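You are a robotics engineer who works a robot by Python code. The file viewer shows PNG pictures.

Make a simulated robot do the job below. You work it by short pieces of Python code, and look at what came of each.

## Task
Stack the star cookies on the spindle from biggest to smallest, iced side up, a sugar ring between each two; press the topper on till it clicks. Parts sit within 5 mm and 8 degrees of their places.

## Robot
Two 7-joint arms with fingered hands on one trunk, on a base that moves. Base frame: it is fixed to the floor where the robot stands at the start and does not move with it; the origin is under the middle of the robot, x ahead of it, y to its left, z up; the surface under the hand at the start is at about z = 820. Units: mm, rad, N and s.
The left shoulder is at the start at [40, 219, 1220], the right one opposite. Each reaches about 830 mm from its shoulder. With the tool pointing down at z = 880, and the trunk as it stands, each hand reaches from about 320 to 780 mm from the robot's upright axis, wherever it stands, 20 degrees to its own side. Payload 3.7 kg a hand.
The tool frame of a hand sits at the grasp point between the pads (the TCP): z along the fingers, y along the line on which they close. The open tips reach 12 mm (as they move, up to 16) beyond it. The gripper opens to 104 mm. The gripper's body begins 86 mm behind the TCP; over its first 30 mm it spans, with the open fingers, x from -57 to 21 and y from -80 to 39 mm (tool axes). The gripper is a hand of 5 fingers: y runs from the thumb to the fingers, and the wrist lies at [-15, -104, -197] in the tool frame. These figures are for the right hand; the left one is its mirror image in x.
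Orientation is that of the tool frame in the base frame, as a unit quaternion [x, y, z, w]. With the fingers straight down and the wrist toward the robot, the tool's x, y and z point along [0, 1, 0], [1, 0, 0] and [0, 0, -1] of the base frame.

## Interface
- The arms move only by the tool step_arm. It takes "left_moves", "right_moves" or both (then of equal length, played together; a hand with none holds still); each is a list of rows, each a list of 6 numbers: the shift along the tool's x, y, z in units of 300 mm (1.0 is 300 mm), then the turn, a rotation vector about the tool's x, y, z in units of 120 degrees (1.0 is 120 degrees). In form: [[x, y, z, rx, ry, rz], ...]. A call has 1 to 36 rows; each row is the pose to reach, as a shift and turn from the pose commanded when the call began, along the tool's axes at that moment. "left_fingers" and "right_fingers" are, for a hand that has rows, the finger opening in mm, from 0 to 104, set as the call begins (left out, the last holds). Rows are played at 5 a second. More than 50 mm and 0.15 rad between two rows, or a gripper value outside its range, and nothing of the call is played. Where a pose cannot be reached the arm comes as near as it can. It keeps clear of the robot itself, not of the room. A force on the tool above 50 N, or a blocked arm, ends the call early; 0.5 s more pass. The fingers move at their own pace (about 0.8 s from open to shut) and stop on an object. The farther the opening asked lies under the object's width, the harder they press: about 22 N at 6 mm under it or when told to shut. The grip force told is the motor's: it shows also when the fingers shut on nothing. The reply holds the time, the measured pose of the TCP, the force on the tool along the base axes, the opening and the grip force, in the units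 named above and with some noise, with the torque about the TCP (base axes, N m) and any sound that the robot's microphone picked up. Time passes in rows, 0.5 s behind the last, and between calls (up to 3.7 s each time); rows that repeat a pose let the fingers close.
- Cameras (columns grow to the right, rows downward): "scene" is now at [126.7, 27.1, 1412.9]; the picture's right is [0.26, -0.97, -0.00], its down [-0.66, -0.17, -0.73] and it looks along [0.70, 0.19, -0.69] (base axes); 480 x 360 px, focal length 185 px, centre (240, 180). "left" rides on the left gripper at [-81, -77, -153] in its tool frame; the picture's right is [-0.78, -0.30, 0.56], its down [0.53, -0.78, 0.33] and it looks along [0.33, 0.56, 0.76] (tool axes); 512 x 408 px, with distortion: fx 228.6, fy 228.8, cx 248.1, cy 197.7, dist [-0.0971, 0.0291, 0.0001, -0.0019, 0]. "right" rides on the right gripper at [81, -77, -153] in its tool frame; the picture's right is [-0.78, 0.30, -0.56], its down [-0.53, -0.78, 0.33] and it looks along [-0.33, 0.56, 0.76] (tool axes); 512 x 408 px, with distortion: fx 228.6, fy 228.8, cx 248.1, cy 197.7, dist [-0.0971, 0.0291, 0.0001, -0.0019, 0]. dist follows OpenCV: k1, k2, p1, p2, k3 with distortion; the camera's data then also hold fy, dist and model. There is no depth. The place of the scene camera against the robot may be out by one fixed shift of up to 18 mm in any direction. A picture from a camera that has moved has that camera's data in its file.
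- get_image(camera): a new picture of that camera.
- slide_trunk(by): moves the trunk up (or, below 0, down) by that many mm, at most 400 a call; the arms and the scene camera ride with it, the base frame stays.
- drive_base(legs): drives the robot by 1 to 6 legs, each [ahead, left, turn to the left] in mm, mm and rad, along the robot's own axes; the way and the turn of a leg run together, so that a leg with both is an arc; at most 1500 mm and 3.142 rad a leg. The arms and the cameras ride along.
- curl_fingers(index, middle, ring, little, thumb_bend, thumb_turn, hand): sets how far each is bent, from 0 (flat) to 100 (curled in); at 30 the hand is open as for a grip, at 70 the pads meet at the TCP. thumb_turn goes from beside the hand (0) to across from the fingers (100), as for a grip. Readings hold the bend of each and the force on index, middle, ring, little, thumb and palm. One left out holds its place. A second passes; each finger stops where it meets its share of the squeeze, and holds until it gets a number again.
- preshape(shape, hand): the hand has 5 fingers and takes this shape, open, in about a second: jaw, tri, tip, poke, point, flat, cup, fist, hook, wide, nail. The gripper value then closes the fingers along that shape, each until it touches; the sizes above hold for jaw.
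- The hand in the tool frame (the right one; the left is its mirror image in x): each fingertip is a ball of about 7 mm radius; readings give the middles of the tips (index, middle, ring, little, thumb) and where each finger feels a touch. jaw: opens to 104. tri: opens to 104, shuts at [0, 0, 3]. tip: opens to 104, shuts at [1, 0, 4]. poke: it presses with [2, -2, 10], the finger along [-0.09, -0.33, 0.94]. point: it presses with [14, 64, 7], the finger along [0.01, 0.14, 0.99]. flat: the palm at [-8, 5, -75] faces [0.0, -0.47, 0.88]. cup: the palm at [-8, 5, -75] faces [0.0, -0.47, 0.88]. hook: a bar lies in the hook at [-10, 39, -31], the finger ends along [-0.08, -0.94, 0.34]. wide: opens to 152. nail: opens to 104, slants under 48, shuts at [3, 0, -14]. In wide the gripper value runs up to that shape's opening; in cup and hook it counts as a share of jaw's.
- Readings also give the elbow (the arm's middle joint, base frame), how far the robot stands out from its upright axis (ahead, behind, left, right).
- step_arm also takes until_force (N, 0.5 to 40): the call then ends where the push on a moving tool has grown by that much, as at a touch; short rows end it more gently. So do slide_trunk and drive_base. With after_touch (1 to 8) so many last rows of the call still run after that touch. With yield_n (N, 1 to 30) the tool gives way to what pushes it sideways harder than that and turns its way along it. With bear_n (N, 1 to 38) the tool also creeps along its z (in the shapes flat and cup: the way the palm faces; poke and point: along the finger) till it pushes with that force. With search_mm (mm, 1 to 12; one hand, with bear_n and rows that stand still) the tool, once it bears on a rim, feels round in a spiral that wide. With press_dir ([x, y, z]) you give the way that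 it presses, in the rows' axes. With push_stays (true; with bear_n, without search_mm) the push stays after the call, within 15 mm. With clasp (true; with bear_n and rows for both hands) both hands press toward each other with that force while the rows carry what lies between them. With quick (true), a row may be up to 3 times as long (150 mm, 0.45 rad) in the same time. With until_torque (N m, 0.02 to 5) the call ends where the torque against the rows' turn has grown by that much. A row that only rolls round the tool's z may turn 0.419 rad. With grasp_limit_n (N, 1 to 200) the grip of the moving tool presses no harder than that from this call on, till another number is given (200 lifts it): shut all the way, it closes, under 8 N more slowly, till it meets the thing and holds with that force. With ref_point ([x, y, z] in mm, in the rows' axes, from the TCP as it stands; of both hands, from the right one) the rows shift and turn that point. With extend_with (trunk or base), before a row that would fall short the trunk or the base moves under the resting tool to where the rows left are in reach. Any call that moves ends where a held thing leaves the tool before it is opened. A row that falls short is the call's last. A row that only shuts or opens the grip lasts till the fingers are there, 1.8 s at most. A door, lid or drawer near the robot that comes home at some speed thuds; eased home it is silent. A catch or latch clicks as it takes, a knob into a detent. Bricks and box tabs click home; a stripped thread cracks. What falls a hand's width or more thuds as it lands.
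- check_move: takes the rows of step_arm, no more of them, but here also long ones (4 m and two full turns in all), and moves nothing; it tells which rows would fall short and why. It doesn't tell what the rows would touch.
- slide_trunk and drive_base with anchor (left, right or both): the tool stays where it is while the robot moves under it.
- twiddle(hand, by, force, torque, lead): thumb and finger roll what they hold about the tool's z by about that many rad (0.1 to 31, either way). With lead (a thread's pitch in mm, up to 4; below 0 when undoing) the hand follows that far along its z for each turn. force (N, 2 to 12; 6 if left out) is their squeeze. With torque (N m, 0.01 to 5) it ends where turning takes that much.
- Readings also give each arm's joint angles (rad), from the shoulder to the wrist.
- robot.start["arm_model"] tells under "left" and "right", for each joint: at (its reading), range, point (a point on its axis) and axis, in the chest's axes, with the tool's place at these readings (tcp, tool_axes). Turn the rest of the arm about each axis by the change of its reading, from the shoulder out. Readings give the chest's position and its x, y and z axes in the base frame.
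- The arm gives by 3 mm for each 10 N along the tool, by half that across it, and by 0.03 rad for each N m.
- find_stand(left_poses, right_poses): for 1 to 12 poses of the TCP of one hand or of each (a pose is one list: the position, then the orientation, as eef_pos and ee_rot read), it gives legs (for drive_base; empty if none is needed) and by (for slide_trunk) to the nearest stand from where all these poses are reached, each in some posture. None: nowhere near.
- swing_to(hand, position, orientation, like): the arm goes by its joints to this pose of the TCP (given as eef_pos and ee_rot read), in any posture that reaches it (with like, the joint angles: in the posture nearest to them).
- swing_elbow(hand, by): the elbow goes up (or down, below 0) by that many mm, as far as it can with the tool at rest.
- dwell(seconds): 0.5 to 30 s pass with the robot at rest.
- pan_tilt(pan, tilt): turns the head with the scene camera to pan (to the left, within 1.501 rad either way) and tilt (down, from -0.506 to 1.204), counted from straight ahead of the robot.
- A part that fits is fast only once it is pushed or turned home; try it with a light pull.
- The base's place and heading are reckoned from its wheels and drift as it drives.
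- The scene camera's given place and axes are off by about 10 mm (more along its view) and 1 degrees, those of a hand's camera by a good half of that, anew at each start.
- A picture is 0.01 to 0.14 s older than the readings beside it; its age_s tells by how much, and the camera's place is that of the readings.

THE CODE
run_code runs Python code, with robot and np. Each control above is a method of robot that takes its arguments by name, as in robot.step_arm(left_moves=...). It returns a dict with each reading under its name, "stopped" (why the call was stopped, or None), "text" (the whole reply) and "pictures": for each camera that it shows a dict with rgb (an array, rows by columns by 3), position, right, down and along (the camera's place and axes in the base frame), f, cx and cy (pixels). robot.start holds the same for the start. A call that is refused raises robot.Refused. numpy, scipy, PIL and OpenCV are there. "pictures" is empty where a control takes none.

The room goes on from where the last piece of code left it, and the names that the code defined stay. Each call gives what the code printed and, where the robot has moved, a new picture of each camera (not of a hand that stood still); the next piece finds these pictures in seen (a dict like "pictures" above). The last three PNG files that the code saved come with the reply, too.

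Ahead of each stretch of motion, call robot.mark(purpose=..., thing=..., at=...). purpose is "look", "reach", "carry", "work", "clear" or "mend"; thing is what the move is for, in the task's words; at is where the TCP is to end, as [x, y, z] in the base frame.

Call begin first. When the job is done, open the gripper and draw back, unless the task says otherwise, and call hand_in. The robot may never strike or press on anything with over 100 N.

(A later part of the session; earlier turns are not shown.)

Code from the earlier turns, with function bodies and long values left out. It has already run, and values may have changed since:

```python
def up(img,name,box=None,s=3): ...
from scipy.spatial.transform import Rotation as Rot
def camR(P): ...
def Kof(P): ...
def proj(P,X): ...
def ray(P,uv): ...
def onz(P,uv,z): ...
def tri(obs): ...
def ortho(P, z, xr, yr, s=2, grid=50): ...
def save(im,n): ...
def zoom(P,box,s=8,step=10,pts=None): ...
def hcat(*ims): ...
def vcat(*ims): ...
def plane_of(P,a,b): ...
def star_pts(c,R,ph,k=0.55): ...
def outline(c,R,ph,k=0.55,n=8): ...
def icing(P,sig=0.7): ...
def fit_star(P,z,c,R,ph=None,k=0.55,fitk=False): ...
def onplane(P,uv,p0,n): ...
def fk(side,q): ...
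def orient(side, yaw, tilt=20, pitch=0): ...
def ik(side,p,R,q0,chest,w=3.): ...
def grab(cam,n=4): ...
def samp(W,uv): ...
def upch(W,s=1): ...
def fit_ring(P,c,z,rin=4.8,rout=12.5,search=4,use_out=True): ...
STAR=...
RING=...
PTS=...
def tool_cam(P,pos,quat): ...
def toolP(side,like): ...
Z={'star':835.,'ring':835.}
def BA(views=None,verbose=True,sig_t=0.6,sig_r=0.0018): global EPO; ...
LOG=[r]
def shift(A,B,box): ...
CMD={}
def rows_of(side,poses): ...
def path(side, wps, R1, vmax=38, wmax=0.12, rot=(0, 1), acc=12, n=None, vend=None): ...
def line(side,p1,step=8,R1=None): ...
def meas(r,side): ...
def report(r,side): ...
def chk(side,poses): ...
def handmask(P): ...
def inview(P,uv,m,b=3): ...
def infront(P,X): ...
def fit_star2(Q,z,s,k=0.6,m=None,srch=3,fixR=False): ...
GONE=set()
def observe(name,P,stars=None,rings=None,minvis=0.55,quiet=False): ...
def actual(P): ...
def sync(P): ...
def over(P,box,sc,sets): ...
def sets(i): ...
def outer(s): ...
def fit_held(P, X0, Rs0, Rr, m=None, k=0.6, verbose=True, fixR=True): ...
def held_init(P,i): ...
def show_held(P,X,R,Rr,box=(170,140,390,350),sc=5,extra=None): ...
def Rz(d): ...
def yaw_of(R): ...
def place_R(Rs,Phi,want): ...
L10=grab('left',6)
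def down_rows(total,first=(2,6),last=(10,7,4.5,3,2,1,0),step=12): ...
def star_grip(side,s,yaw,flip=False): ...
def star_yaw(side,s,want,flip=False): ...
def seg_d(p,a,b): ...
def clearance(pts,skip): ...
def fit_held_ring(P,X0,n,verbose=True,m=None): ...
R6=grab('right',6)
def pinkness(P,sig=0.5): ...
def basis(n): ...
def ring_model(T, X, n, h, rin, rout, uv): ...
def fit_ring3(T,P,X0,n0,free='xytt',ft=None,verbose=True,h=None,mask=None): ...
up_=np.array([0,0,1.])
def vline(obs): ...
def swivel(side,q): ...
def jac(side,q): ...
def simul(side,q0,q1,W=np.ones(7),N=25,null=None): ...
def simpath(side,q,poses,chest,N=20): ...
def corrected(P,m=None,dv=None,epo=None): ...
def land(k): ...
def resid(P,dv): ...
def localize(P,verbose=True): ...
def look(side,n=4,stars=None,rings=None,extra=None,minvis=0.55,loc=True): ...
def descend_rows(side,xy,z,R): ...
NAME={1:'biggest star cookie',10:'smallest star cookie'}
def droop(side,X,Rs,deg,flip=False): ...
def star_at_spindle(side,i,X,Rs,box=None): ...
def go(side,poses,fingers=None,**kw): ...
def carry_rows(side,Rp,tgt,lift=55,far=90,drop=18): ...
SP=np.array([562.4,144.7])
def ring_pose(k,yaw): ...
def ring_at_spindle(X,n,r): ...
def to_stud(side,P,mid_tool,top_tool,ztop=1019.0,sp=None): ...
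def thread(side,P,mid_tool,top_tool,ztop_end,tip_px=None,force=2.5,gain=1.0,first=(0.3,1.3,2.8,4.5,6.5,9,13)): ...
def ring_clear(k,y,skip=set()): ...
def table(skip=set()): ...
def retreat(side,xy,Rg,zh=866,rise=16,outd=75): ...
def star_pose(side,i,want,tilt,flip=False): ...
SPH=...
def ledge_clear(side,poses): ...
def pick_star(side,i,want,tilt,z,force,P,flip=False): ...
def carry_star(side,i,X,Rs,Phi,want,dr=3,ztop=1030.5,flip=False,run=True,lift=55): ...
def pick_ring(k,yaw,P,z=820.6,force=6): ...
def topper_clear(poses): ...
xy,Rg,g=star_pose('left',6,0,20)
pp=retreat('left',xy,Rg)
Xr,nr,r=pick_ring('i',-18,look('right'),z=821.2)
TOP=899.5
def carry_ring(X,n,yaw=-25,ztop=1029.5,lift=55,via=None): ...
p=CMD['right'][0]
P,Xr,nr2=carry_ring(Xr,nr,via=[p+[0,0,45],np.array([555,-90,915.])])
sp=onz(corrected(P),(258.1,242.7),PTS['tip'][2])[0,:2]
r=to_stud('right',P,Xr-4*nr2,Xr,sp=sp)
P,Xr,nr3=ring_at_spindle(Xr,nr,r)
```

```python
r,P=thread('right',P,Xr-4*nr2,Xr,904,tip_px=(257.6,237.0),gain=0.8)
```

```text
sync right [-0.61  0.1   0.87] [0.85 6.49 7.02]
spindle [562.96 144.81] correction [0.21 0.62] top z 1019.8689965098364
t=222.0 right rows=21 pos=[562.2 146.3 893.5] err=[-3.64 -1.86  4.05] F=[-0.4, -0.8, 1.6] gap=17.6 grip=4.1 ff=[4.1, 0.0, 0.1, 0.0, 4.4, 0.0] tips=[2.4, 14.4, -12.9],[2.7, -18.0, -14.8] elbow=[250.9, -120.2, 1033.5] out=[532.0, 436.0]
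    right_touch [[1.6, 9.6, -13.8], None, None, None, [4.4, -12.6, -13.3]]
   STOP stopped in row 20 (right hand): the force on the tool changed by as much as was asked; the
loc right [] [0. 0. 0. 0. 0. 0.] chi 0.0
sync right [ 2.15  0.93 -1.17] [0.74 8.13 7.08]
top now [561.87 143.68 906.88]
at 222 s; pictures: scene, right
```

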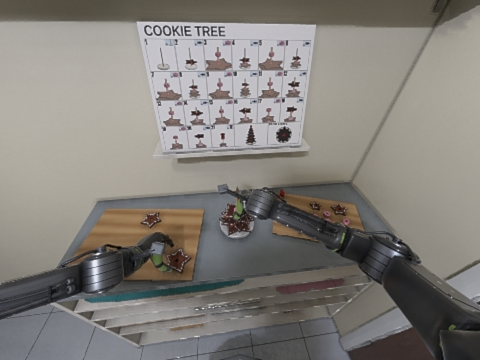

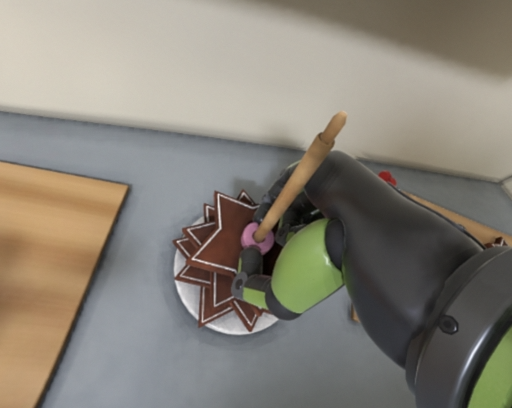

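```python
xy,Rg,g=star_pose('right',5,-16,20); print(xy,g,yaw_of(Rg))
robot.mark(purpose='clear',thing='sugar ring',at=[*xy,866])
pp=retreat('right',xy,Rg); print(ledge_clear('right',pp),topper_clear(pp)); chk('right',pp)
r=go('right',pp,fingers=35)
robot.mark(purpose='reach',thing=NAME[5],at=[*xy,839])
r=robot.preshape(shape='tip',hand='right'); LOG.append(r)
PR=look('right')
def pick_star(side,i,want,tilt,z,force,P,flip=False,opening=None):
    xy,Rg,g=star_pose(side,i,want,tilt,flip); sync(P)
    robot.mark(purpose='reach',thing=NAME[i],at=[*xy,z])
    r=go(side,descend_rows(side,xy,z,Rg),fingers=opening)
    if np.linalg.norm(r[side+'_contact_force'])>10: print('too much force'); return None,None,r
    r=go(side,[CMD[side]]*5,fingers=0,grasp_limit_n=force)
    GONE.add(('star',i))
    P=look(side); X0,Rs0=held_init(P,i); k=0.585 if i<5 else 0.595
    X,Rs=fit_held(P,X0,Rs0,STAR[i][2]*(1+(0.6-k)*.8),k=k)
    print('tcp',actual(P)[0]); save(show_held(P,X,Rs,STAR[i][2],(160,150,340,330)),'a.png')
    return X,Rs,r
Xh,Rsh,r=pick_star('right',5,-16,20,838.5,8,PR,opening=66)
```

```text
[545.01 -91.96] 56.42040276072672 -16.21892073508764
84.6 63.23299691620328
14 every row is in reach
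right fingertips at the last pose, as now bent (base frame): [[559.0, -97.0, 880.0], [534.0, -116.0, 914.0], [527.0, -133.0, 916.0], [523.0, -145.0, 917.0], [527.0, -89.0, 882.0]]
t=226.6 right rows=14 pos=[545.3 -90.7 866.7] err=[0.29 1.26 0.7 ] F=[0.3, -0.8, 0.3] gap=35.1 grip=0.0 ff=[0.1, 0.0, 0.0, 0.0, 0.0, 0.1] tips=[2.2, 24.1, -12.7],[1.7, -24.8, -14.7] elbow=[150.4, -246.5, 1096.0] out=[531.0, 563.0]
loc right [('star', 5)] [ 0.8  -0.12  0.33 -0.01 -0.08 -0.04] chi 0.32
sync right [1.18 1.57 1.24] [ 0.7   4.73 -2.49]
t=229.2 right rows=7 pos=[545.4 -92.6 840.4] err=[ 0.39 -0.64  1.9 ] F=[-0.3, -1.0, 2.6] gap=65.9 grip=0.0 ff=[0.0, 0.0, 0.0, 0.1, 2.9, 0.0] tips=[-0.1, 40.4, 3.3],[-0.5, -40.4, 2.8] elbow=[153.4, -240.6, 1088.2] out=[531.0, 557.0]
    right_touch [None, None, None, None, [-5.5, -45.2, 11.0]]
t=230.9 right rows=5 pos=[544.5 -91.6 839.7] err=[-0.51  0.36  1.2 ] F=[-0.3, 0.8, 3.7] gap=50.3 grip=7.6 ff=[7.5, 0.0, 0.0, 0.0, 9.6, 0.0] tips=[0.5, 29.1, 4.3],[2.0, -36.7, 3.6] elbow=[153.4, -240.6, 1088.2] out=[531.0, 557.0]
    right_touch [[-0.2, 24.0, 5.2], None, None, None, [-1.0, -32.7, 6.1]]
loc right [] [0. 0. 0. 0. 0. 0.] chi 0.0
held [11.01 -3.2   7.95] shift [ 0.78  0.5  -0.19] rot deg [ 0.12 -1.32 -0.04] -43.4 0.67
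tcp [546.86 -92.13 840.54]
at 231 s; pictures: scene, right, a.png
```

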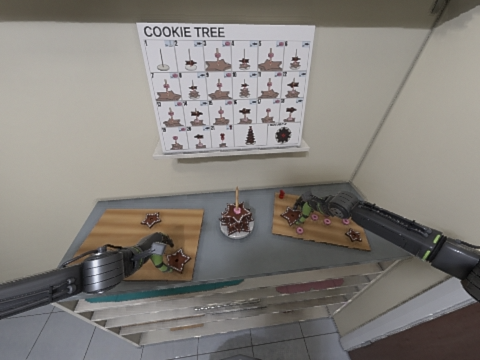

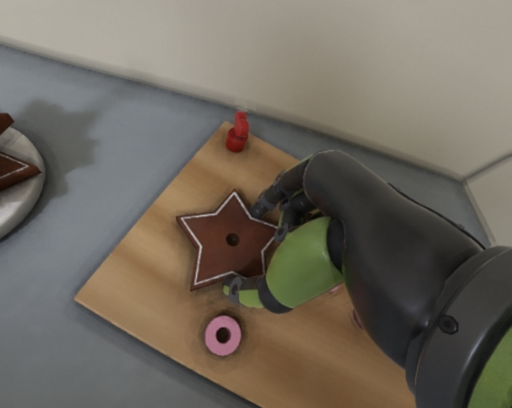

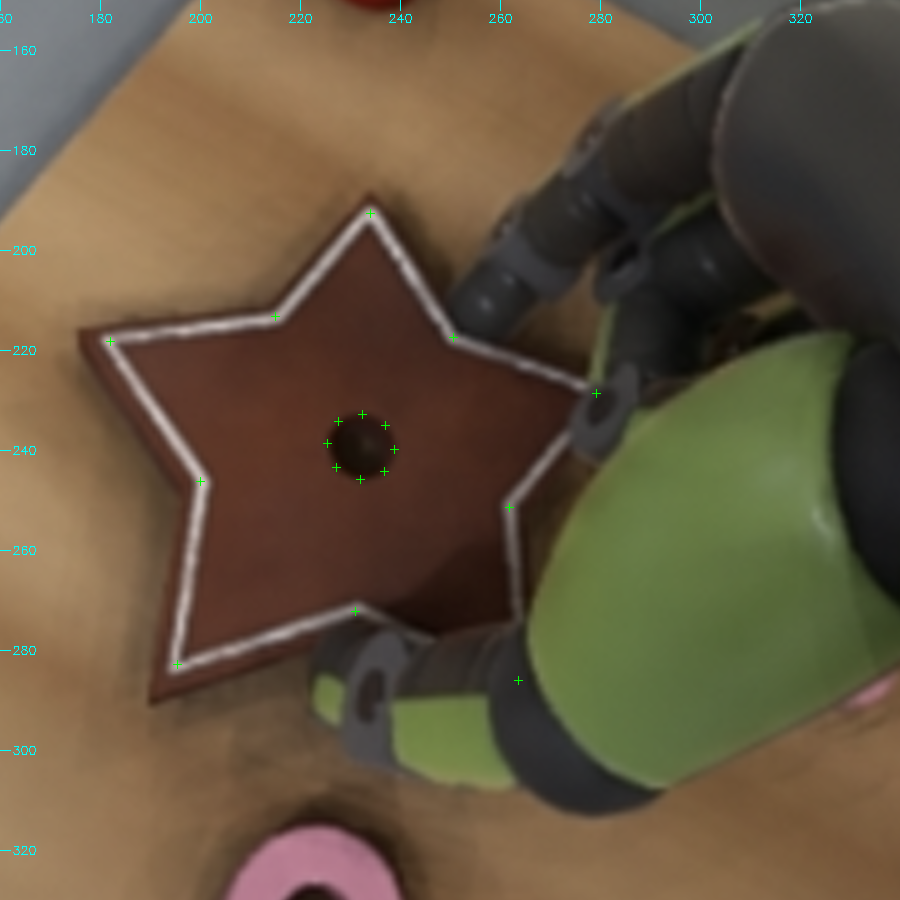

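```python
def tip_clear(poses,X,rad):
    P_=np.array([p+R@X for p,R in poses]); t=np.linspace(0,len(P_)-1,200); P_=np.c_[[np.interp(t,np.arange(len(P_)),P_[:,i]) for i in range(3)]].T
    d=np.linalg.norm(P_[:,:2]-SP,axis=1); m=(d<rad+14)&(d>2.5)
    return round((P_[m,2]-10-1019).min(),1)
def carry_star(side,i,X,Rs,Phi,want,dr=3,ztop=1031,flip=False,run=True,lift=55):
    Xp,Rsp=droop(side,X,Rs,dr,flip); Rp=place_R(Rsp,Phi,want); tgt=np.array([*SP,ztop])-Rp@Xp
    pp=carry_rows(side,Rp,tgt,far=STAR[i][2]+60,drop=18,lift=lift); lc=ledge_clear(side,pp); tc=tip_clear(pp,Xp,STAR[i][2]+6)
    print('yaw',yaw_of(Rp),'ledge',lc,'over tip',tc); chk(side,pp)
    if not run or lc<6 or tc<3: return None,X,Rs
    robot.mark(purpose='carry',thing=NAME[i],at=[tgt[0],tgt[1],tgt[2]-(ztop-845.7-18*(i-1))])
    r=go(side,pp)
    if r['stopped']: return None,X,Rs
    return star_at_spindle(side,i,Xp,Rsp)
P,Xh,Rsh=carry_star('right',5,Xh,Rsh,70.5,-20,dr=1.5)
```

```text
yaw -19.449204136256135 ledge 2.5 over tip 14.3
17 every row is in reach
right fingertips at the last pose, as now bent (base frame): [[588.0, 122.0, 1029.0], [548.0, 106.0, 1080.0], [540.0, 90.0, 1082.0], [536.0, 78.0, 1084.0], [526.0, 144.0, 1032.0]]
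at 231 s; pictures: scene
```

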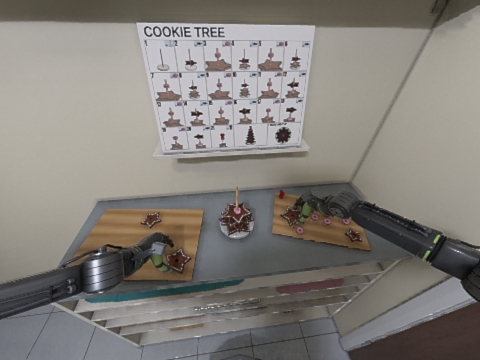

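```python
def carry_rows(side,Rp,tgt,lift=55,far=90,drop=18,back=10):
    p=CMD[side][0]; out=Rz(yaw_of(Rp)*0.3)@np.array([0,1. if side=='left' else -1.,0])
    b=tgt+far*out+[-back,0,drop-4]; a=np.r_[0.7*p[:2]+0.3*b[:2],p[2]+0.72*(b[2]-p[2])]; a[0]=min(a[0],555-back)
    return path(side,[p+[0,0,lift],a,b,tgt+[0,0,drop],tgt+[0,0,drop*.5],tgt],Rp,rot=(0.08,0.88),acc=10,vmax=42)
def carry_star(side,i,X,Rs,Phi,want,dr=3,ztop=1031,flip=False,run=True,lift=55,back=10,drop=18):
    Xp,Rsp=droop(side,X,Rs,dr,flip); Rp=place_R(Rsp,Phi,want); tgt=np.array([*SP,ztop])-Rp@Xp
    pp=carry_rows(side,Rp,tgt,far=STAR[i][2]+60,drop=drop,lift=lift,back=back); lc=ledge_clear(side,pp); tc=tip_clear(pp,Xp,STAR[i][2]+6)
    print('yaw',yaw_of(Rp),'ledge',lc,'over tip',tc)
    if not run or lc<7 or tc<3: return None,X,Rs
    robot.mark(purpose='carry',thing=NAME[i],at=[tgt[0],tgt[1],tgt[2]-(ztop-845.7-18*(i-1))])
    r=go(side,pp)
    if r['stopped']: return None,X,Rs
    return star_at_spindle(side,i,Xp,Rsp)
P,Xh,Rsh=carry_star('right',5,Xh,Rsh,70.0,-20,dr=1.5,back=32,drop=13)
```

```text
yaw -19.949204136256107 ledge 2.9 over tip 12.2
at 231 s; pictures: none, as the robot has not moved
```

```python
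Pg=look('right',4,loc=False); T=corrected(toolP('right',Pg))
for uv,x in (((279,178),8),((262,198),7),((284,170),4),((298,161),5),((312,153),6),((325,150.5),10)):
    print(uv,onplane(T,uv,(x,0,0),np.array([1.,0,0])))
print(onz(corrected(R6),[(100,107),(300,126.5),(400,138)],1105),onz(corrected(R6),[(100,88),(300,110),(400,125)],1117.5))
print(onz(corrected(L10),[(200,119.5),(400,107)],1105),onz(corrected(L10),[(200,101.5),(400,89)],1117.5))
Xp,Rsp=droop('right',Xh,Rsh,1.5); Rp=place_R(Rsp,70,-20); tgt=np.array([*SP,1031])-Rp@Xp
print(tgt+SPH[:6,:3]@Rp.T)
```

```text
(279, 178) [[  8.    45.93 -29.63]]
(262, 198) [[  7.    34.14 -10.65]]
(284, 170) [[  4.    59.79 -27.08]]
(298, 161) [[  5.    58.13 -45.25]]
(312, 153) [[  6.    55.2  -61.35]]
(325, 150.5) [[ 10.    41.83 -78.3 ]]
[[ 620.94  221.64 1105.  ]
 [ 609.34   84.65 1105.  ]
 [ 604.33   -7.25 1105.  ]] [[ 623.03  218.13 1117.5 ]
 [ 611.74   88.72 1117.5 ]
 [ 605.07    3.35 1117.5 ]]
[[ 615.5   185.59 1105.  ]
 [ 605.6    59.69 1105.  ]] [[ 616.56  181.81 1117.5 ]
 [ 605.61   64.54 1117.5 ]]
[[ 607.34  104.13 1067.24]
 [ 582.92   98.13 1112.73]
 [ 597.22  101.06 1089.64]
 [ 577.36   83.25 1106.66]
 [ 571.81   68.37 1100.6 ]
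 [ 562.81   52.62 1097.05]]
at 231 s; pictures: none, as the robot has not moved
```

```python
def ledge_clear(side,poses):
    S=SPH.copy(); S[:,0]*=(1 if side=='right' else -1); best=1e9
    for p,R in poses:
        X=p+S[:,:3]@R.T
        d=np.c_[np.maximum(592+0.095*(X[:,1]+95)-X[:,0],0),np.maximum(np.maximum(-97-X[:,1],X[:,1]-384),0),np.maximum(1104-X[:,2],0)]
        best=min(best,(np.linalg.norm(d,axis=1)-S[:,3]).min())
    return round(best,1)
P,Xh,Rsh=carry_star('right',5,Xh,Rsh,70.0,-20,dr=1.5,back=36,drop=10,ztop=1030.5)
```

```text
yaw -19.949204136256107 ledge 6.8 over tip 9.0
at 231 s; pictures: none, as the robot has not moved
```

```python
P,Xh,Rsh=carry_star('right',5,Xh,Rsh,68.0,-22,dr=1.5,back=36,drop=8.5,ztop=1030.5)
```

```text
yaw -21.949204136256135 ledge 8.9 over tip 7.6
t=235.2 right rows=16 pos=[ 558.8  129.4 1033.2] err=[-1.75 -1.9  -1.03] F=[0.3, 0.3, 0.0] gap=50.1 grip=7.7 ff=[7.5, 0.1, 0.0, 0.1, 7.4, 0.0] tips=[0.5, 29.1, 4.3],[1.1, -35.7, 3.6] elbow=[288.5, -142.1, 1111.6] out=[532.0, 459.0]
    right_touch [[-0.2, 24.9, 4.5], None, None, None, [1.1, -30.6, 3.5]]
loc right [('ring', 'a')] [-0.68 -0.31  0.26 -0.3   0.42 -0.24] chi 0.57
held [10.88 -2.93  8.84] shift [ 0.31  0.11 -0.57] rot deg [-0.62 -0.14 -0.4 ] -42.7 0.69
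tcp [ 560.96  130.65 1032.14] hole [ 563.02  144.14 1028.04] mid [ 562.98  144.09 1024.04] normal [ 0.64  0.72 57.29] phase 67.63996976192021 SP [562.4 144.7]
tip px [[229.44 243.33]]
at 235 s; pictures: scene, right, a.png
```

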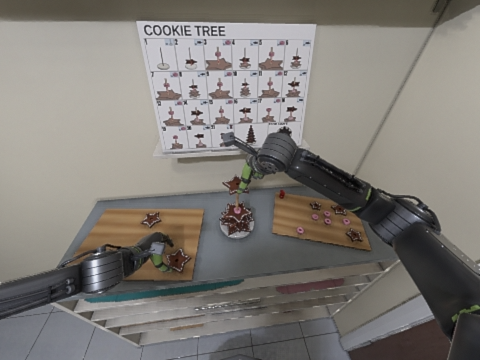

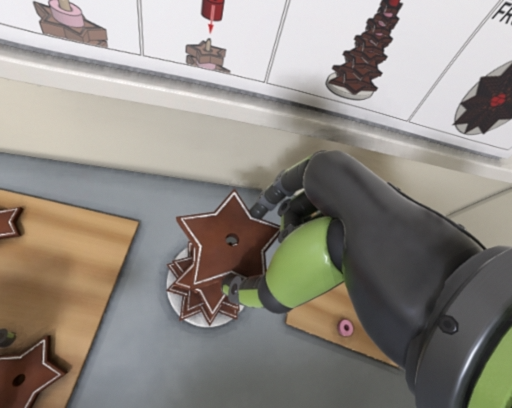

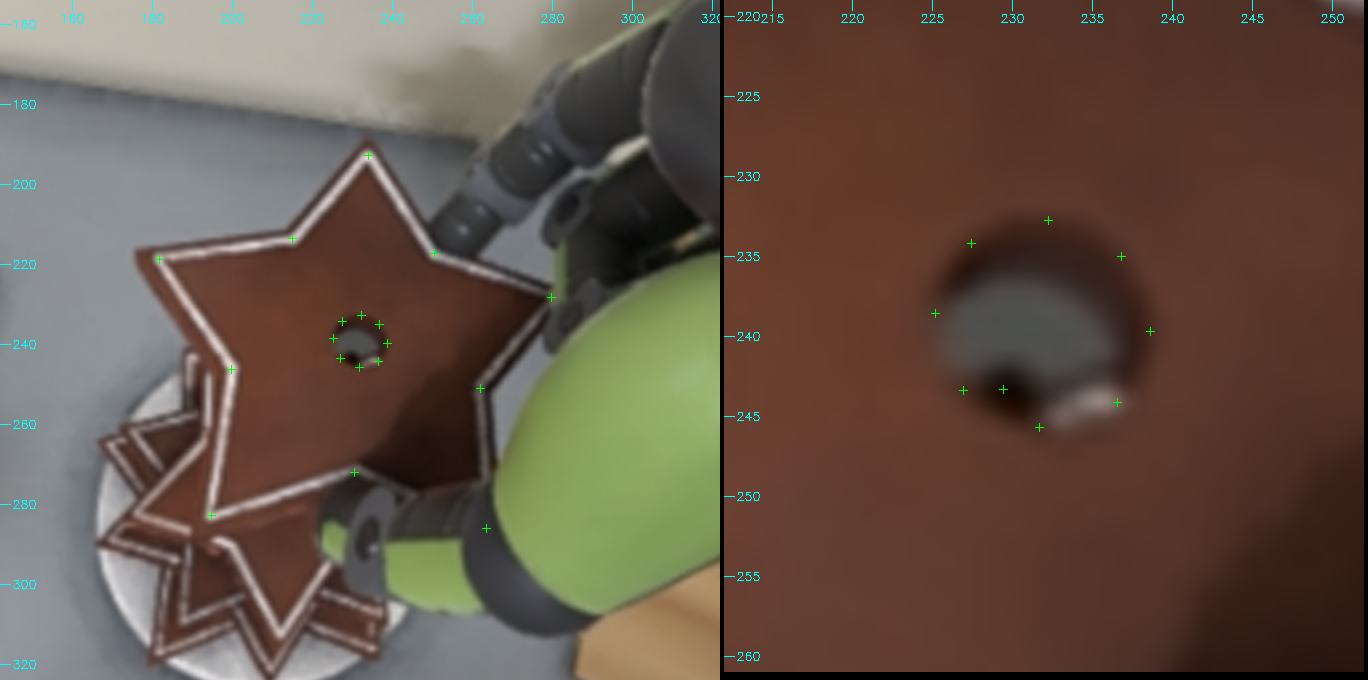

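```python
def thread(side,P,mid_tool,top_tool,ztop_end,tip_px=None,force=2.5,gain=1.0,first=(0.3,1.3,2.8,4.5,6.5,9,13),spin=0):
    Q=corrected(P); pa,Ra=sync(P)
    sp=SP if tip_px is None else onz(Q,tip_px,PTS['tip'][2])[0,:2]
    m=pa+Ra@mid_tool; zt=(pa+Ra@top_tool)[2]; d=np.r_[sp-m[:2],0]*gain; print('spindle',sp,'correction',d[:2],'top z',zt)
    p,Rc=CMD[side]; total=zt-ztop_end
    first=[a for a in first if a<total-5] or [0.5]
    last=[a for a in (10,7,4.5,3,2,1,0) if total-a>first[-1]+.3]
    rows=down_rows(total,first=first,last=last); pp=[]
    for j,dz in enumerate(rows):
        a=np.clip((dz-first[-1])/max(total-12-first[-1],1),0,1); R=Rz(spin*a)@Rc
        pp.append((p+d*(0.7 if j==0 else 1)+[0,0,-dz]+(Rc-R)@mid_tool,R))
    r=go(side,pp,until_force=force)
    P=look(side,4); pa,Ra=sync(P); print('top now',pa+Ra@top_tool)
    return r,P
r,P=thread('right',P,Xh-4*Rsh[:,2],Xh,912.5,tip_px=(229.5,243.4),gain=0.8,first=(0.5,3,6,9,11,13,15,17.5,21),spin=3)
Xh,Rsh=fit_held(P,Xh,Rsh,STAR[5][2]*1.004,k=0.595); pa,Ra=actual(P); print(pa+Ra@Xh,Ra@Rsh[:,2]*57.3)
```

```text
sync right [ 0.41 -0.65 -2.09] [-2.18  7.91  0.57]
spindle [562.34 144.65] correction [-0.51  0.45] top z 1028.0400840758398
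t=241.8 right rows=23 pos=[560.  130.6 919.3] err=[-1.16 -0.41  2.7 ] F=[0.0, -0.6, 1.4] gap=50.1 grip=7.7 ff=[7.8, 0.0, 0.1, 0.1, 7.7, 0.0] tips=[0.5, 29.1, 4.3],[0.4, -35.7, 3.5] elbow=[254.6, -144.5, 1064.8] out=[532.0, 464.0]
    right_touch [[0.1, 25.0, 4.3], None, None, None, [0.7, -30.8, 4.2]]
loc right [] [0. 0. 0. 0. 0. 0.] chi 0.0
sync right [-0.31 -0.    3.08] [-0.03  1.47  2.15]
top now [562.21 144.6  915.62]
held [10.91 -3.16  8.  ] shift [-0.22 -0.21  0.55] rot deg [ 1.11 -0.9   0.46] -40.7 0.69
[561.99 144.4  916.18] [-0.68 -0.49 57.29]
at 242 s; pictures: scene, right
```

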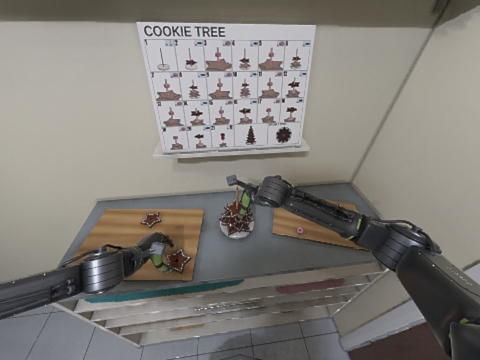

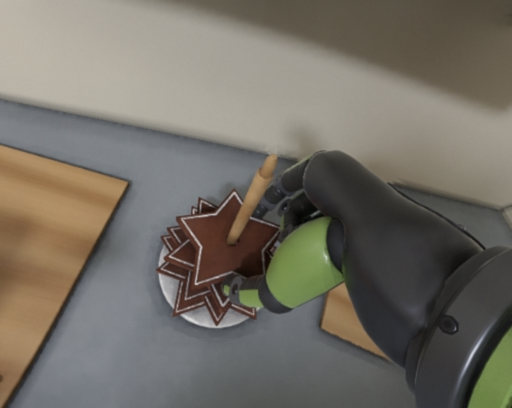

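```python
xy,Rg=ring_pose('a',-25); print(ring_clear('a',-25))
robot.mark(purpose='clear',thing=NAME[5],at=[*xy,862])
pp=retreat('right',xy,Rg,zh=862); print(ledge_clear('right',pp)); chk('right',pp)
r=go('right',pp,fingers=62)
robot.mark(purpose='reach',thing='sugar ring',at=[*xy,822])
r=robot.preshape(shape='nail',hand='right'); LOG.append(r)
def descend_rows(side,xy,z,R):
    p,R0=CMD[side]; H=p[2]-z; rv=Rot.from_matrix(R0.T@R).as_rotvec(); out=[]
    prof=((.08,.3),(.27,.7),(.52,.95),(.75,1),(.9,1),(.97,1),(1,1)) if H<35 else ((.05,.25),(.17,.6),(.35,.9),(.55,1),(.73,1),(.87,1),(.95,1),(.985,1),(1,1))
    for a,b in prof:
        out.append((np.r_[p[:2]+(np.array(xy)-p[:2])*b,p[2]-H*a],R0@Rot.from_rotvec(rv*b).as_matrix()))
    return out
def pick_ring(k,yaw,P,z=821.2,force=6,opening=None):
    sync(P); Q=corrected(P); c,f=fit_ring(Q,RING[k],Z['ring'],rin=4.7,rout=12.1,search=2); print('ring seen',c-RING[k],round(f))
    if np.linalg.norm(c-RING[k])<4 and f<-40: RING[k]=list(c)
    xy,Rg=ring_pose(k,yaw)
    robot.mark(purpose='reach',thing='sugar ring',at=[*xy,z])
    r=go('right',descend_rows('right',xy,z,Rg),fingers=opening)
    if np.linalg.norm(r['right_contact_force'])>9: print('too much force'); return None,None,r
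    r=go('right',[CMD['right']]*4,fingers=0,grasp_limit_n=force)
    GONE.add(('ring',k))
    P=look('right'); pa,Ra=actual(P); T=corrected(toolP('right',P)); n0=Ra.T@up_
    X,n,pts=fit_ring3(T,P,Ra.T@(np.array([*RING[k],Z['ring']])-pa),n0,ft=r['right_fingertips'])
    print('tcp',pa); save(zoom(P,(225,200,295,275),8,10,pts),'a.png')
    return X,n0,r
Xr,nr,r=pick_ring('a',-25,look('right'),opening=35)
```

```text
49.22574919385747
68.2
14 every row is in reach
right fingertips at the last pose, as now bent (base frame): [[505.0, -85.0, 857.0], [462.0, -100.0, 911.0], [454.0, -116.0, 913.0], [448.0, -127.0, 912.0], [445.0, -58.0, 858.0]]
t=246.2 right rows=14 pos=[475.7 -74.3 860.6] err=[-3.23 -0.81 -1.4 ] F=[-0.2, 0.1, 1.2] gap=62.7 grip=0.1 ff=[0.0, 0.0, 0.0, 0.1, 0.0, 0.0] tips=[0.3, 38.0, 4.6],[-0.6, -38.6, 2.9] elbow=[114.1, -273.6, 1125.0] out=[531.0, 586.0]
loc right [] [0. 0. 0. 0. 0. 0.] chi 0.0
sync right [-2.28  0.16 -0.82] [-1.35  9.02 -0.48]
ring seen [-0.16 -0.1 ] -102
t=249.3 right rows=9 pos=[480.3 -75.2 821.8] err=[ 1.53 -1.6   0.6 ] F=[0.1, -0.8, 3.0] gap=34.3 grip=0.1 ff=[0.4, 0.1, 0.0, 0.0, 3.0, 0.0] tips=[2.1, 23.4, -13.8],[1.5, -24.5, -15.4] elbow=[115.1, -260.1, 1100.2] out=[531.0, 576.0]
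    right_touch [[-3.0, 20.1, -7.0], None, None, None, [-2.6, -27.0, -7.6]]
t=250.6 right rows=4 pos=[479.8 -74.9 821.3] err=[ 1.03 -1.3   0.1 ] F=[-1.5, 1.0, 2.8] gap=18.7 grip=5.6 ff=[6.3, 0.0, 0.0, 0.0, 7.9, 0.0] tips=[2.5, 15.2, -14.3],[2.6, -18.4, -15.5] elbow=[115.1, -260.1, 1100.2] out=[531.0, 576.0]
    right_touch [[2.4, 11.1, -11.3], None, None, None, [0.7, -14.6, -12.6]]
loc right [] [0. 0. 0. 0. 0. 0.] chi 0.0
ring [  1.77  -0.94 -14.39] shift [0.02 1.23] tilt [-0.46  3.56] h,rin,rout [ 8.   5.  12.1] rms 0.067
tcp [480.6  -73.54 822.46]
at 251 s; pictures: scene, right, a.png
```

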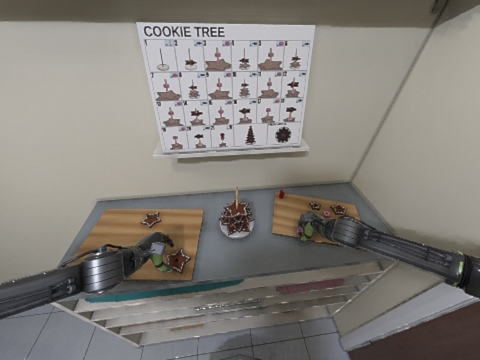

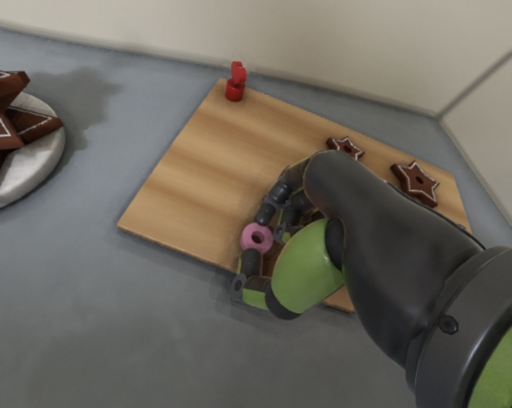

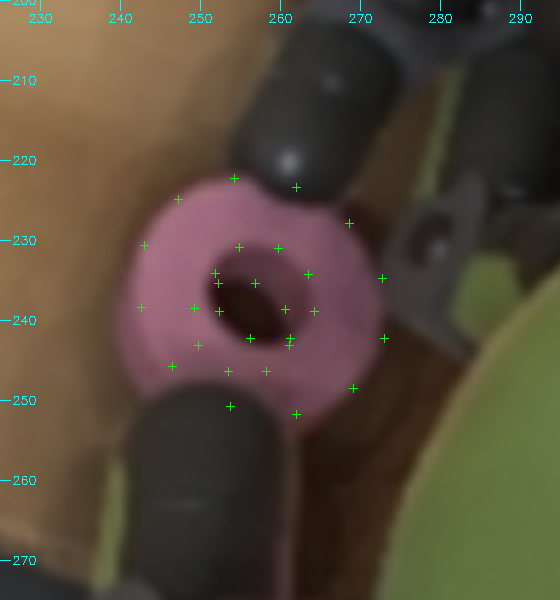

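```python
TOP=917
def carry_ring(X,n,yaw=-25,ztop=1029.5,lift=55,via=None,bias=(0,0,0)):
    Rp=Rz(yaw-yaw_of(CMD['right'][1]))@CMD['right'][1]; tgt=np.array([*SP,ztop])-Rp@X+bias
    pp=carry_rows('right',Rp,tgt,far=70,lift=lift,back=20,drop=16) if via is None else path('right',via+[tgt+[-12,-70,14],tgt+[0,0,18],tgt+[0,0,9],tgt],Rp,rot=(0.08,0.88),acc=10,vmax=42)
    lc,tc=ledge_clear('right',pp),topper_clear(pp); print('ledge',lc,'topper',round(tc))
    if lc<8 or tc<10: return None,X,n
    robot.mark(purpose='carry',thing='sugar ring',at=[tgt[0],tgt[1],TOP+8-(Rp@X)[2]])
    r=go('right',pp)
    if r['stopped']: return None,X,n
    return ring_at_spindle(X,n,r)
P,Xr,nr2=carry_ring(Xr,nr)
```

```text
ledge 16.5 topper 124
t=255.0 right rows=17 pos=[ 565.9  146.7 1014.5] err=[ 0.95 -0.95 -1.  ] F=[-0.8, 0.6, 0.2] gap=18.2 grip=3.6 ff=[3.3, 0.0, 0.0, 0.0, 3.3, 0.1] tips=[2.5, 15.2, -14.3],[1.7, -18.6, -14.3] elbow=[291.2, -126.4, 1097.8] out=[532.0, 443.0]
    right_touch [[3.1, 10.4, -13.3], None, None, None, [2.4, -13.4, -14.2]]
loc right [] [0. 0. 0. 0. 0. 0.] chi 0.0
ring [  2.19  -0.8  -14.23] shift [-0.45  0.14] tilt [0.44 5.19] h,rin,rout [ 8.   5.  12.1] rms 0.048
tcp [ 567.94  147.89 1014.91] top [ 565.84  145.32 1028.94] mid [ 565.53  145.5  1024.95] SP [562.4 144.7] tip px [[255.54 244.95]] mid px [[255.98 238.44]]
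at 255 s; pictures: scene, right, a.png
```

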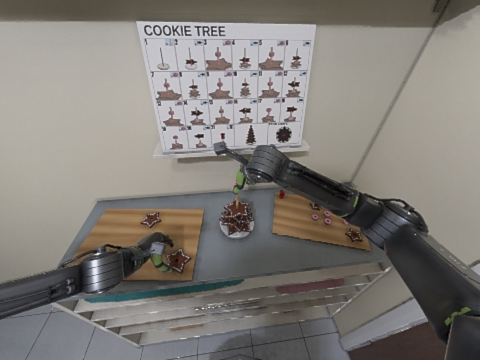

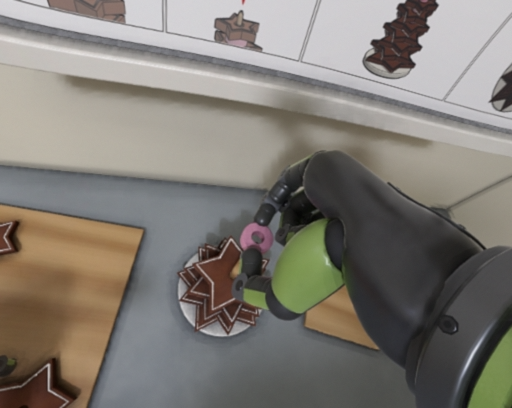

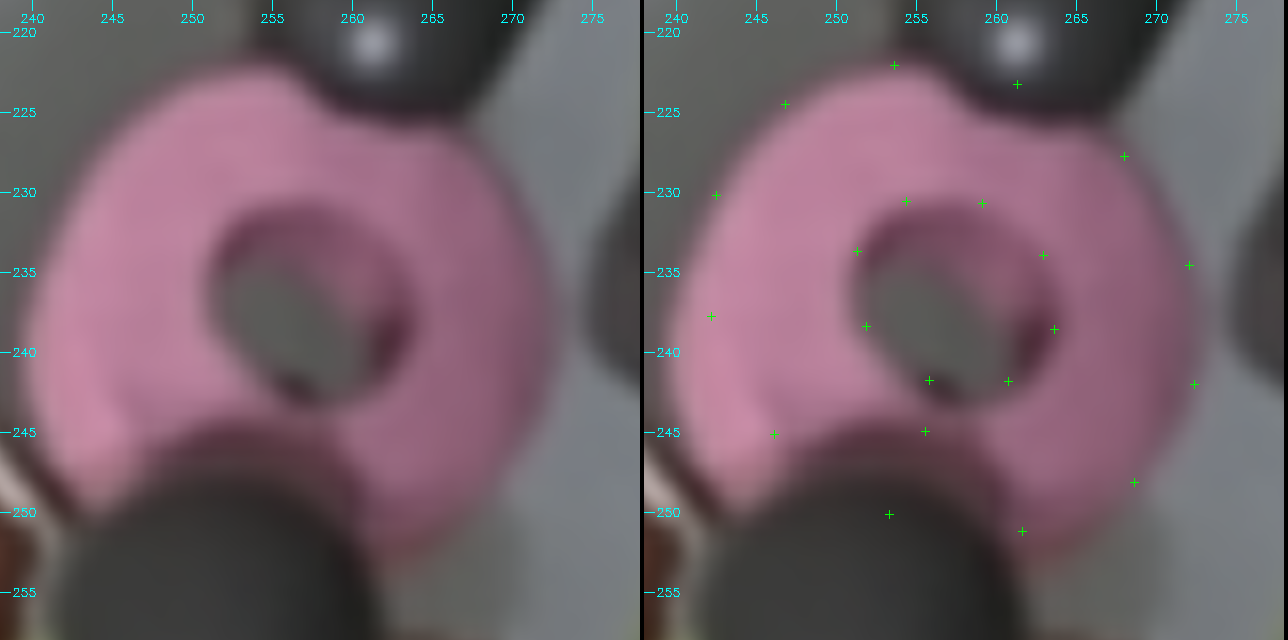

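```python
sp=onz(corrected(P),(256.2,243.2),PTS['tip'][2])[0,:2]; print(sp)
r=to_stud('right',P,Xr-4*nr2,Xr,sp=sp+[0.3,0.2])
P,Xr,nr3=ring_at_spindle(Xr,nr,r)
```

```text
[563.8  143.96]
sync right [ 2.99  0.24 -0.59] [-2.34  9.27  0.59]
t=256.3 right rows=5 pos=[ 563.3  145.  1004.5] err=[-3.21 -1.55 -0.47] F=[0.6, 0.9, 0.4] gap=18.2 grip=3.3 ff=[3.2, 0.2, 0.0, 0.0, 3.2, 0.1] tips=[2.5, 15.2, -14.3],[1.7, -18.6, -14.3] elbow=[288.0, -131.1, 1095.5] out=[532.0, 447.0]
    right_touch [[3.6, 9.8, -13.3], None, None, None, [2.2, -13.3, -15.8]]
loc right [] [0. 0. 0. 0. 0. 0.] chi 0.0
ring [  2.15  -1.22 -14.24] shift [ 0.04 -0.42] tilt [ 1.27 -1.83] h,rin,rout [ 8.   5.  12.1] rms 0.048
tcp [ 566.44  145.11 1004.73] top [ 563.93  142.7  1018.76] mid [ 564.09  142.72 1014.77] SP [562.4 144.7] tip px [[255.18 238.58]] mid px [[255.98 238.35]]
at 256 s; pictures: scene, right, a.png
```

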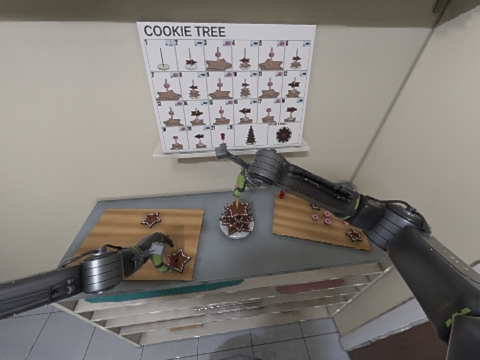

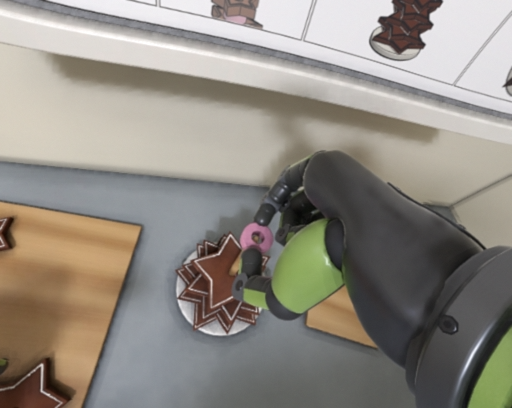

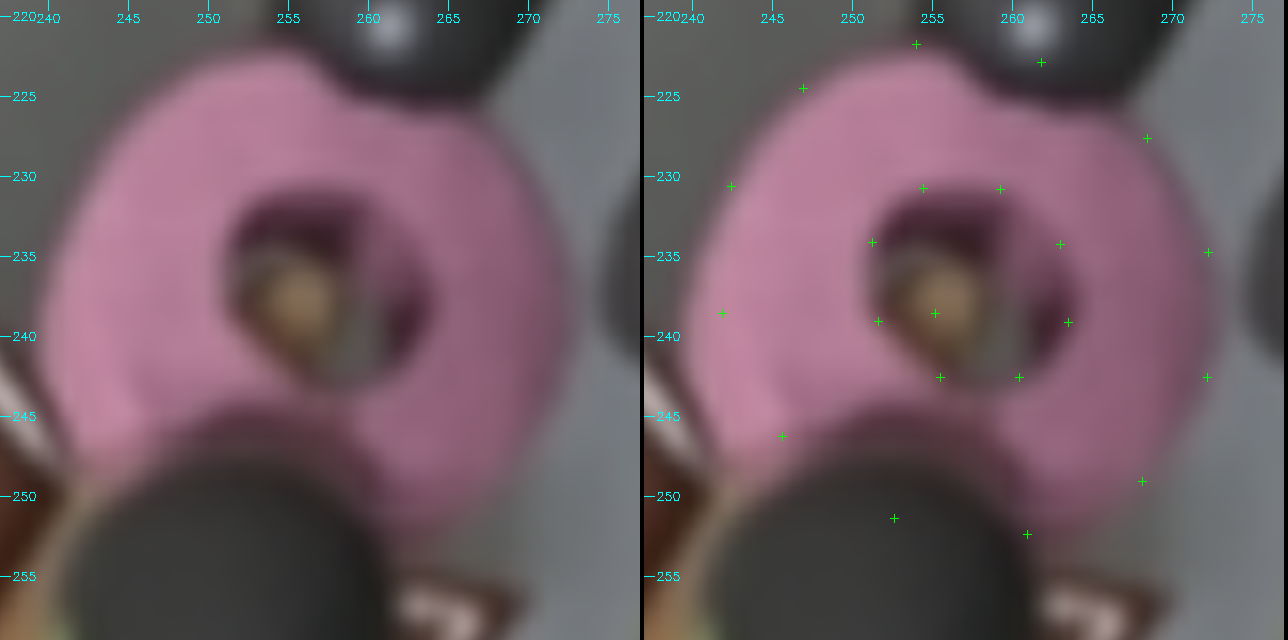

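```python
r,P=thread('right',P,Xr-4*nr2,Xr,921.5,tip_px=(255.9,237.5),gain=0.8)
```

```text
sync right [-0.07 -1.44 -0.24] [-3.54  8.21  0.98]
spindle [563.22 144.02] correction [-0.32  0.92] top z 1018.7625836965854
t=261.5 right rows=20 pos=[562.4 144.6 918. ] err=[-3.72 -1.43 10.53] F=[0.7, 1.3, -0.1] gap=16.6 grip=4.0 ff=[4.2, 0.1, 0.1, 0.0, 4.1, 0.0] tips=[3.2, 14.7, -13.0],[3.3, -18.4, -14.7] elbow=[266.1, -133.6, 1062.3] out=[532.0, 447.0]
    right_touch [[3.9, 9.9, -12.5], None, None, None, [1.8, -11.6, -14.3]]
   STOP stopped in row 16 (right hand): the force on the tool changed by as much as was asked; the
loc right [] [0. 0. 0. 0. 0. 0.] chi 0.0
sync right [ 1.17  0.68 -0.66] [-3.26 11.06  1.36]
top now [561.1  142.87 931.38]
at 262 s; pictures: scene, right
```

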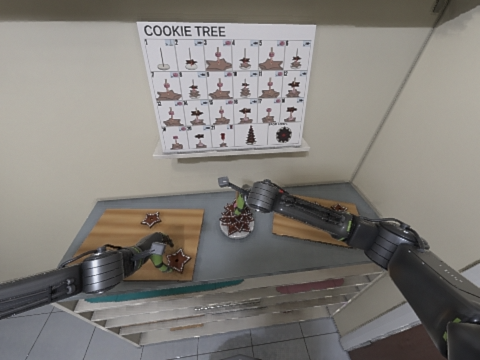

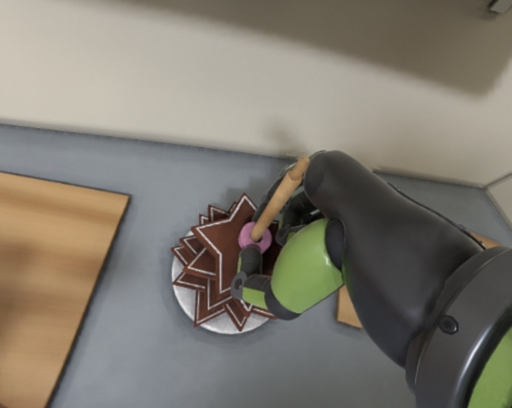

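```python
p,Rc=CMD['right']; d=np.array([0.8,1.3,0])
r=go('right',[(p+d*a+[0,0,-dz],Rc) for a,dz in ((.7,.5),(1,2),(1,4),(1,5.5),(1,6.8),(1,7.8),(1,8.8),(1,9.8))],until_force=2.5)
P=look('right'); pa,Ra=sync(P); print(pa+Ra@Xr)
```

```text
t=263.6 right rows=8 pos=[564.1 148.2 911. ] err=[-0.27  1.62  3.46] F=[0.0, 0.0, 0.9] gap=17.2 grip=3.4 ff=[4.5, 0.0, 0.0, 0.1, 3.9, 0.1] tips=[3.2, 14.7, -13.0],[1.4, -18.0, -15.0] elbow=[265.9, -126.4, 1056.8] out=[532.0, 444.0]
    right_touch [[2.3, 10.4, -11.7], None, None, None, [1.3, -11.2, -13.7]]
   STOP stopped in row 8 (right hand): the force on the tool changed by as much as was asked; the 
loc right [] [0. 0. 0. 0. 0. 0.] chi 0.0
sync right [1.31 0.13 0.5 ] [-2.08  9.28  2.01]
[562.91 145.89 925.52]
at 264 s; pictures: scene, right
```

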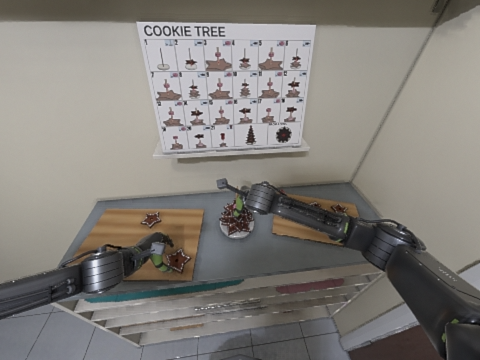

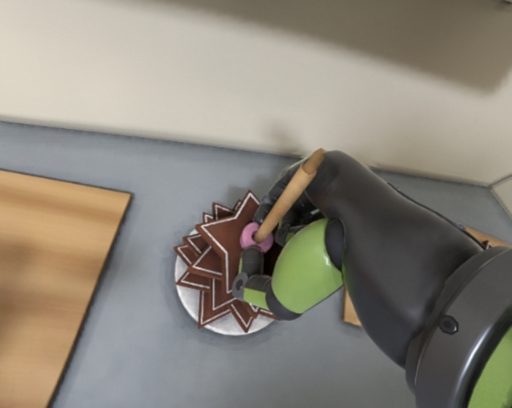

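```python
RT=20
xy,Rg=ring_pose('e',10); print(ring_clear('e',10))
robot.mark(purpose='clear',thing='sugar ring',at=[*xy,848])
pp=retreat('right',xy,Rg,zh=848); print(ledge_clear('right',pp),topper_clear(pp)); chk('right',pp)
r=go('right',pp,fingers=35)
PL=look('left')
Xh,Rsh,r=pick_star('left',6,0,20,838.2,7,PL)
```

```text
11.388825575359522
78.6 83.47343785769824
19 every row is in reach
right fingertips at the last pose, as now bent (base frame): [[537.0, -159.0, 862.0], [523.0, -187.0, 896.0], [524.0, -205.0, 898.0], [525.0, -217.0, 899.0], [505.0, -167.0, 864.0]]
t=269.0 right rows=19 pos=[ 521.8 -159.7  850.2] err=[-0.36 -0.34  2.2 ] F=[0.4, 0.1, 0.0] gap=34.7 grip=0.1 ff=[0.0, 0.0, 0.0, 0.0, 0.0, 0.1] tips=[1.9, 24.1, -13.8],[2.3, -25.5, -15.3] elbow=[145.3, -250.7, 1117.9] out=[530.0, 567.0]
loc left [('star', 6)] [-0.45 -0.46 -0.15 -0.07  0.04  0.1 ] chi 0.25
sync left [-0.21  0.12  0.18] [ 2.36 -2.13 -0.45]
t=270.6 left rows=7 pos=[452.8 374.7 840.5] err=[-2.76 -0.05  2.3 ] F=[0.7, 0.2, 3.1] gap=63.5 grip=0.0 ff=[0.0, 0.0, 0.0, 0.1, 2.9, 0.0] tips=[-0.5, 38.8, 4.3],[-0.3, -40.4, 3.5] elbow=[235.8, 701.5, 1145.1] out=[526.0, 567.0]
    left_touch [None, None, None, None, [6.3, -43.2, 10.9]]
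t=272.1 left rows=5 pos=[452.7 374.7 840.6] err=[-2.86 -0.05  2.4 ] F=[-0.7, 0.7, 4.5] gap=44.8 grip=7.2 ff=[4.5, 0.0, 0.0, 0.0, 8.5, 0.0] tips=[-0.3, 25.5, 4.4],[-1.2, -35.9, 3.5] elbow=[235.8, 701.5, 1145.1] out=[526.0, 567.0]
    left_touch [[0.2, 19.4, 4.6], None, None, None, [2.7, -35.2, 7.0]]
loc left [('star', 7)] [-0.28 -0.11 -0.11  0.01  0.01 -0.01] chi 0.31
held [-10.85  -4.5    7.47] shift [-1.99  1.74 -0.05] rot deg [-0.54 -0.36  0.15] -39.2 0.77
tcp [455.48 375.14 840.31]
at 272 s; pictures: scene, right, left, a.png
```

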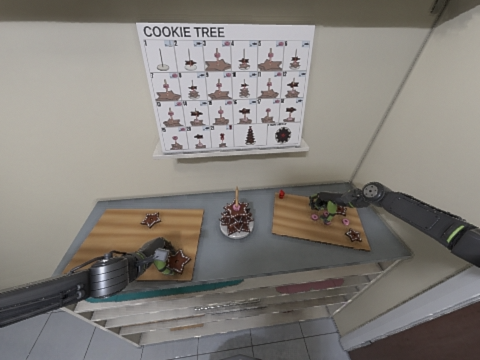

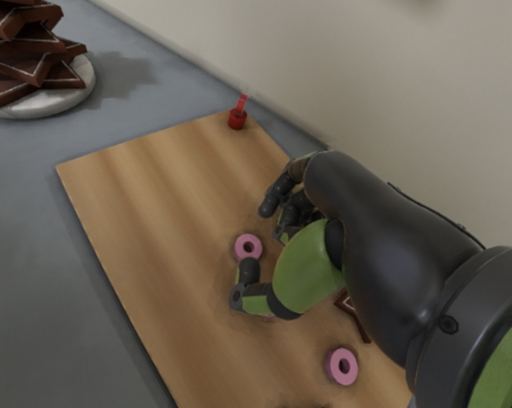

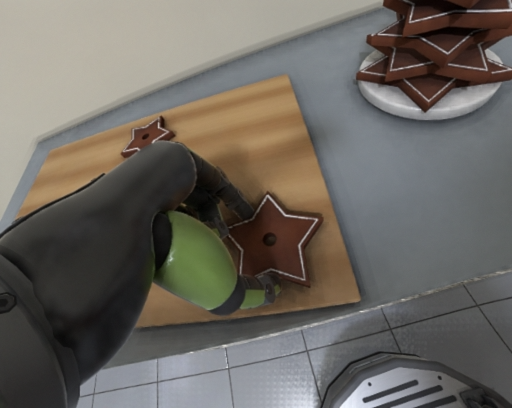

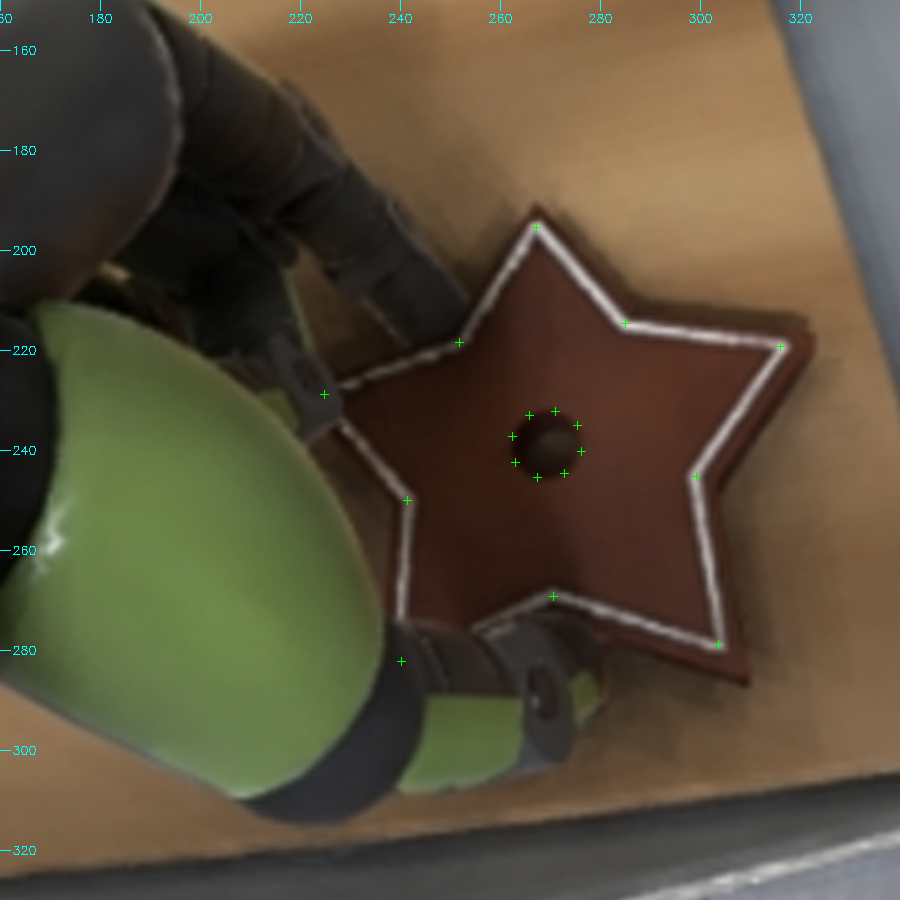

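```python
P,Xh,Rsh=carry_star('left',6,Xh,Rsh,34.5,52,dr=1.5,ztop=1031.5)
```

```text
yaw 52.32378665770352 ledge 38.1 over tip 17.7
t=278.4 left rows=26 pos=[ 555.5  157.6 1035.7] err=[0.49 1.47 0.94] F=[0.1, 0.8, -0.5] gap=45.0 grip=6.9 ff=[6.7, 0.0, 0.0, 0.0, 6.5, 0.1] tips=[-0.3, 25.5, 4.4],[0.1, -35.0, 1.8] elbow=[352.3, 417.5, 1215.4] out=[274.0, 569.0]
    left_touch [[0.2, 20.5, 4.3], None, None, None, [-0.3, -30.2, 3.9]]
loc left [] [0. 0. 0. 0. 0. 0.] chi 0.0
held [-10.55  -3.97   7.32] shift [ 0.59 -0.23  0.33] rot deg [ 0.17 -0.91  0.18] -22.1 0.77
tcp [ 555.76  156.24 1034.7 ] hole [ 563.13  145.42 1031.68] mid [ 563.1   145.51 1027.68] normal [ 0.43 -1.25 57.28] phase 34.29509637098042 SP [562.4 144.7]
tip px [[271.34 244.86]]
at 278 s; pictures: scene, left, a.png
```

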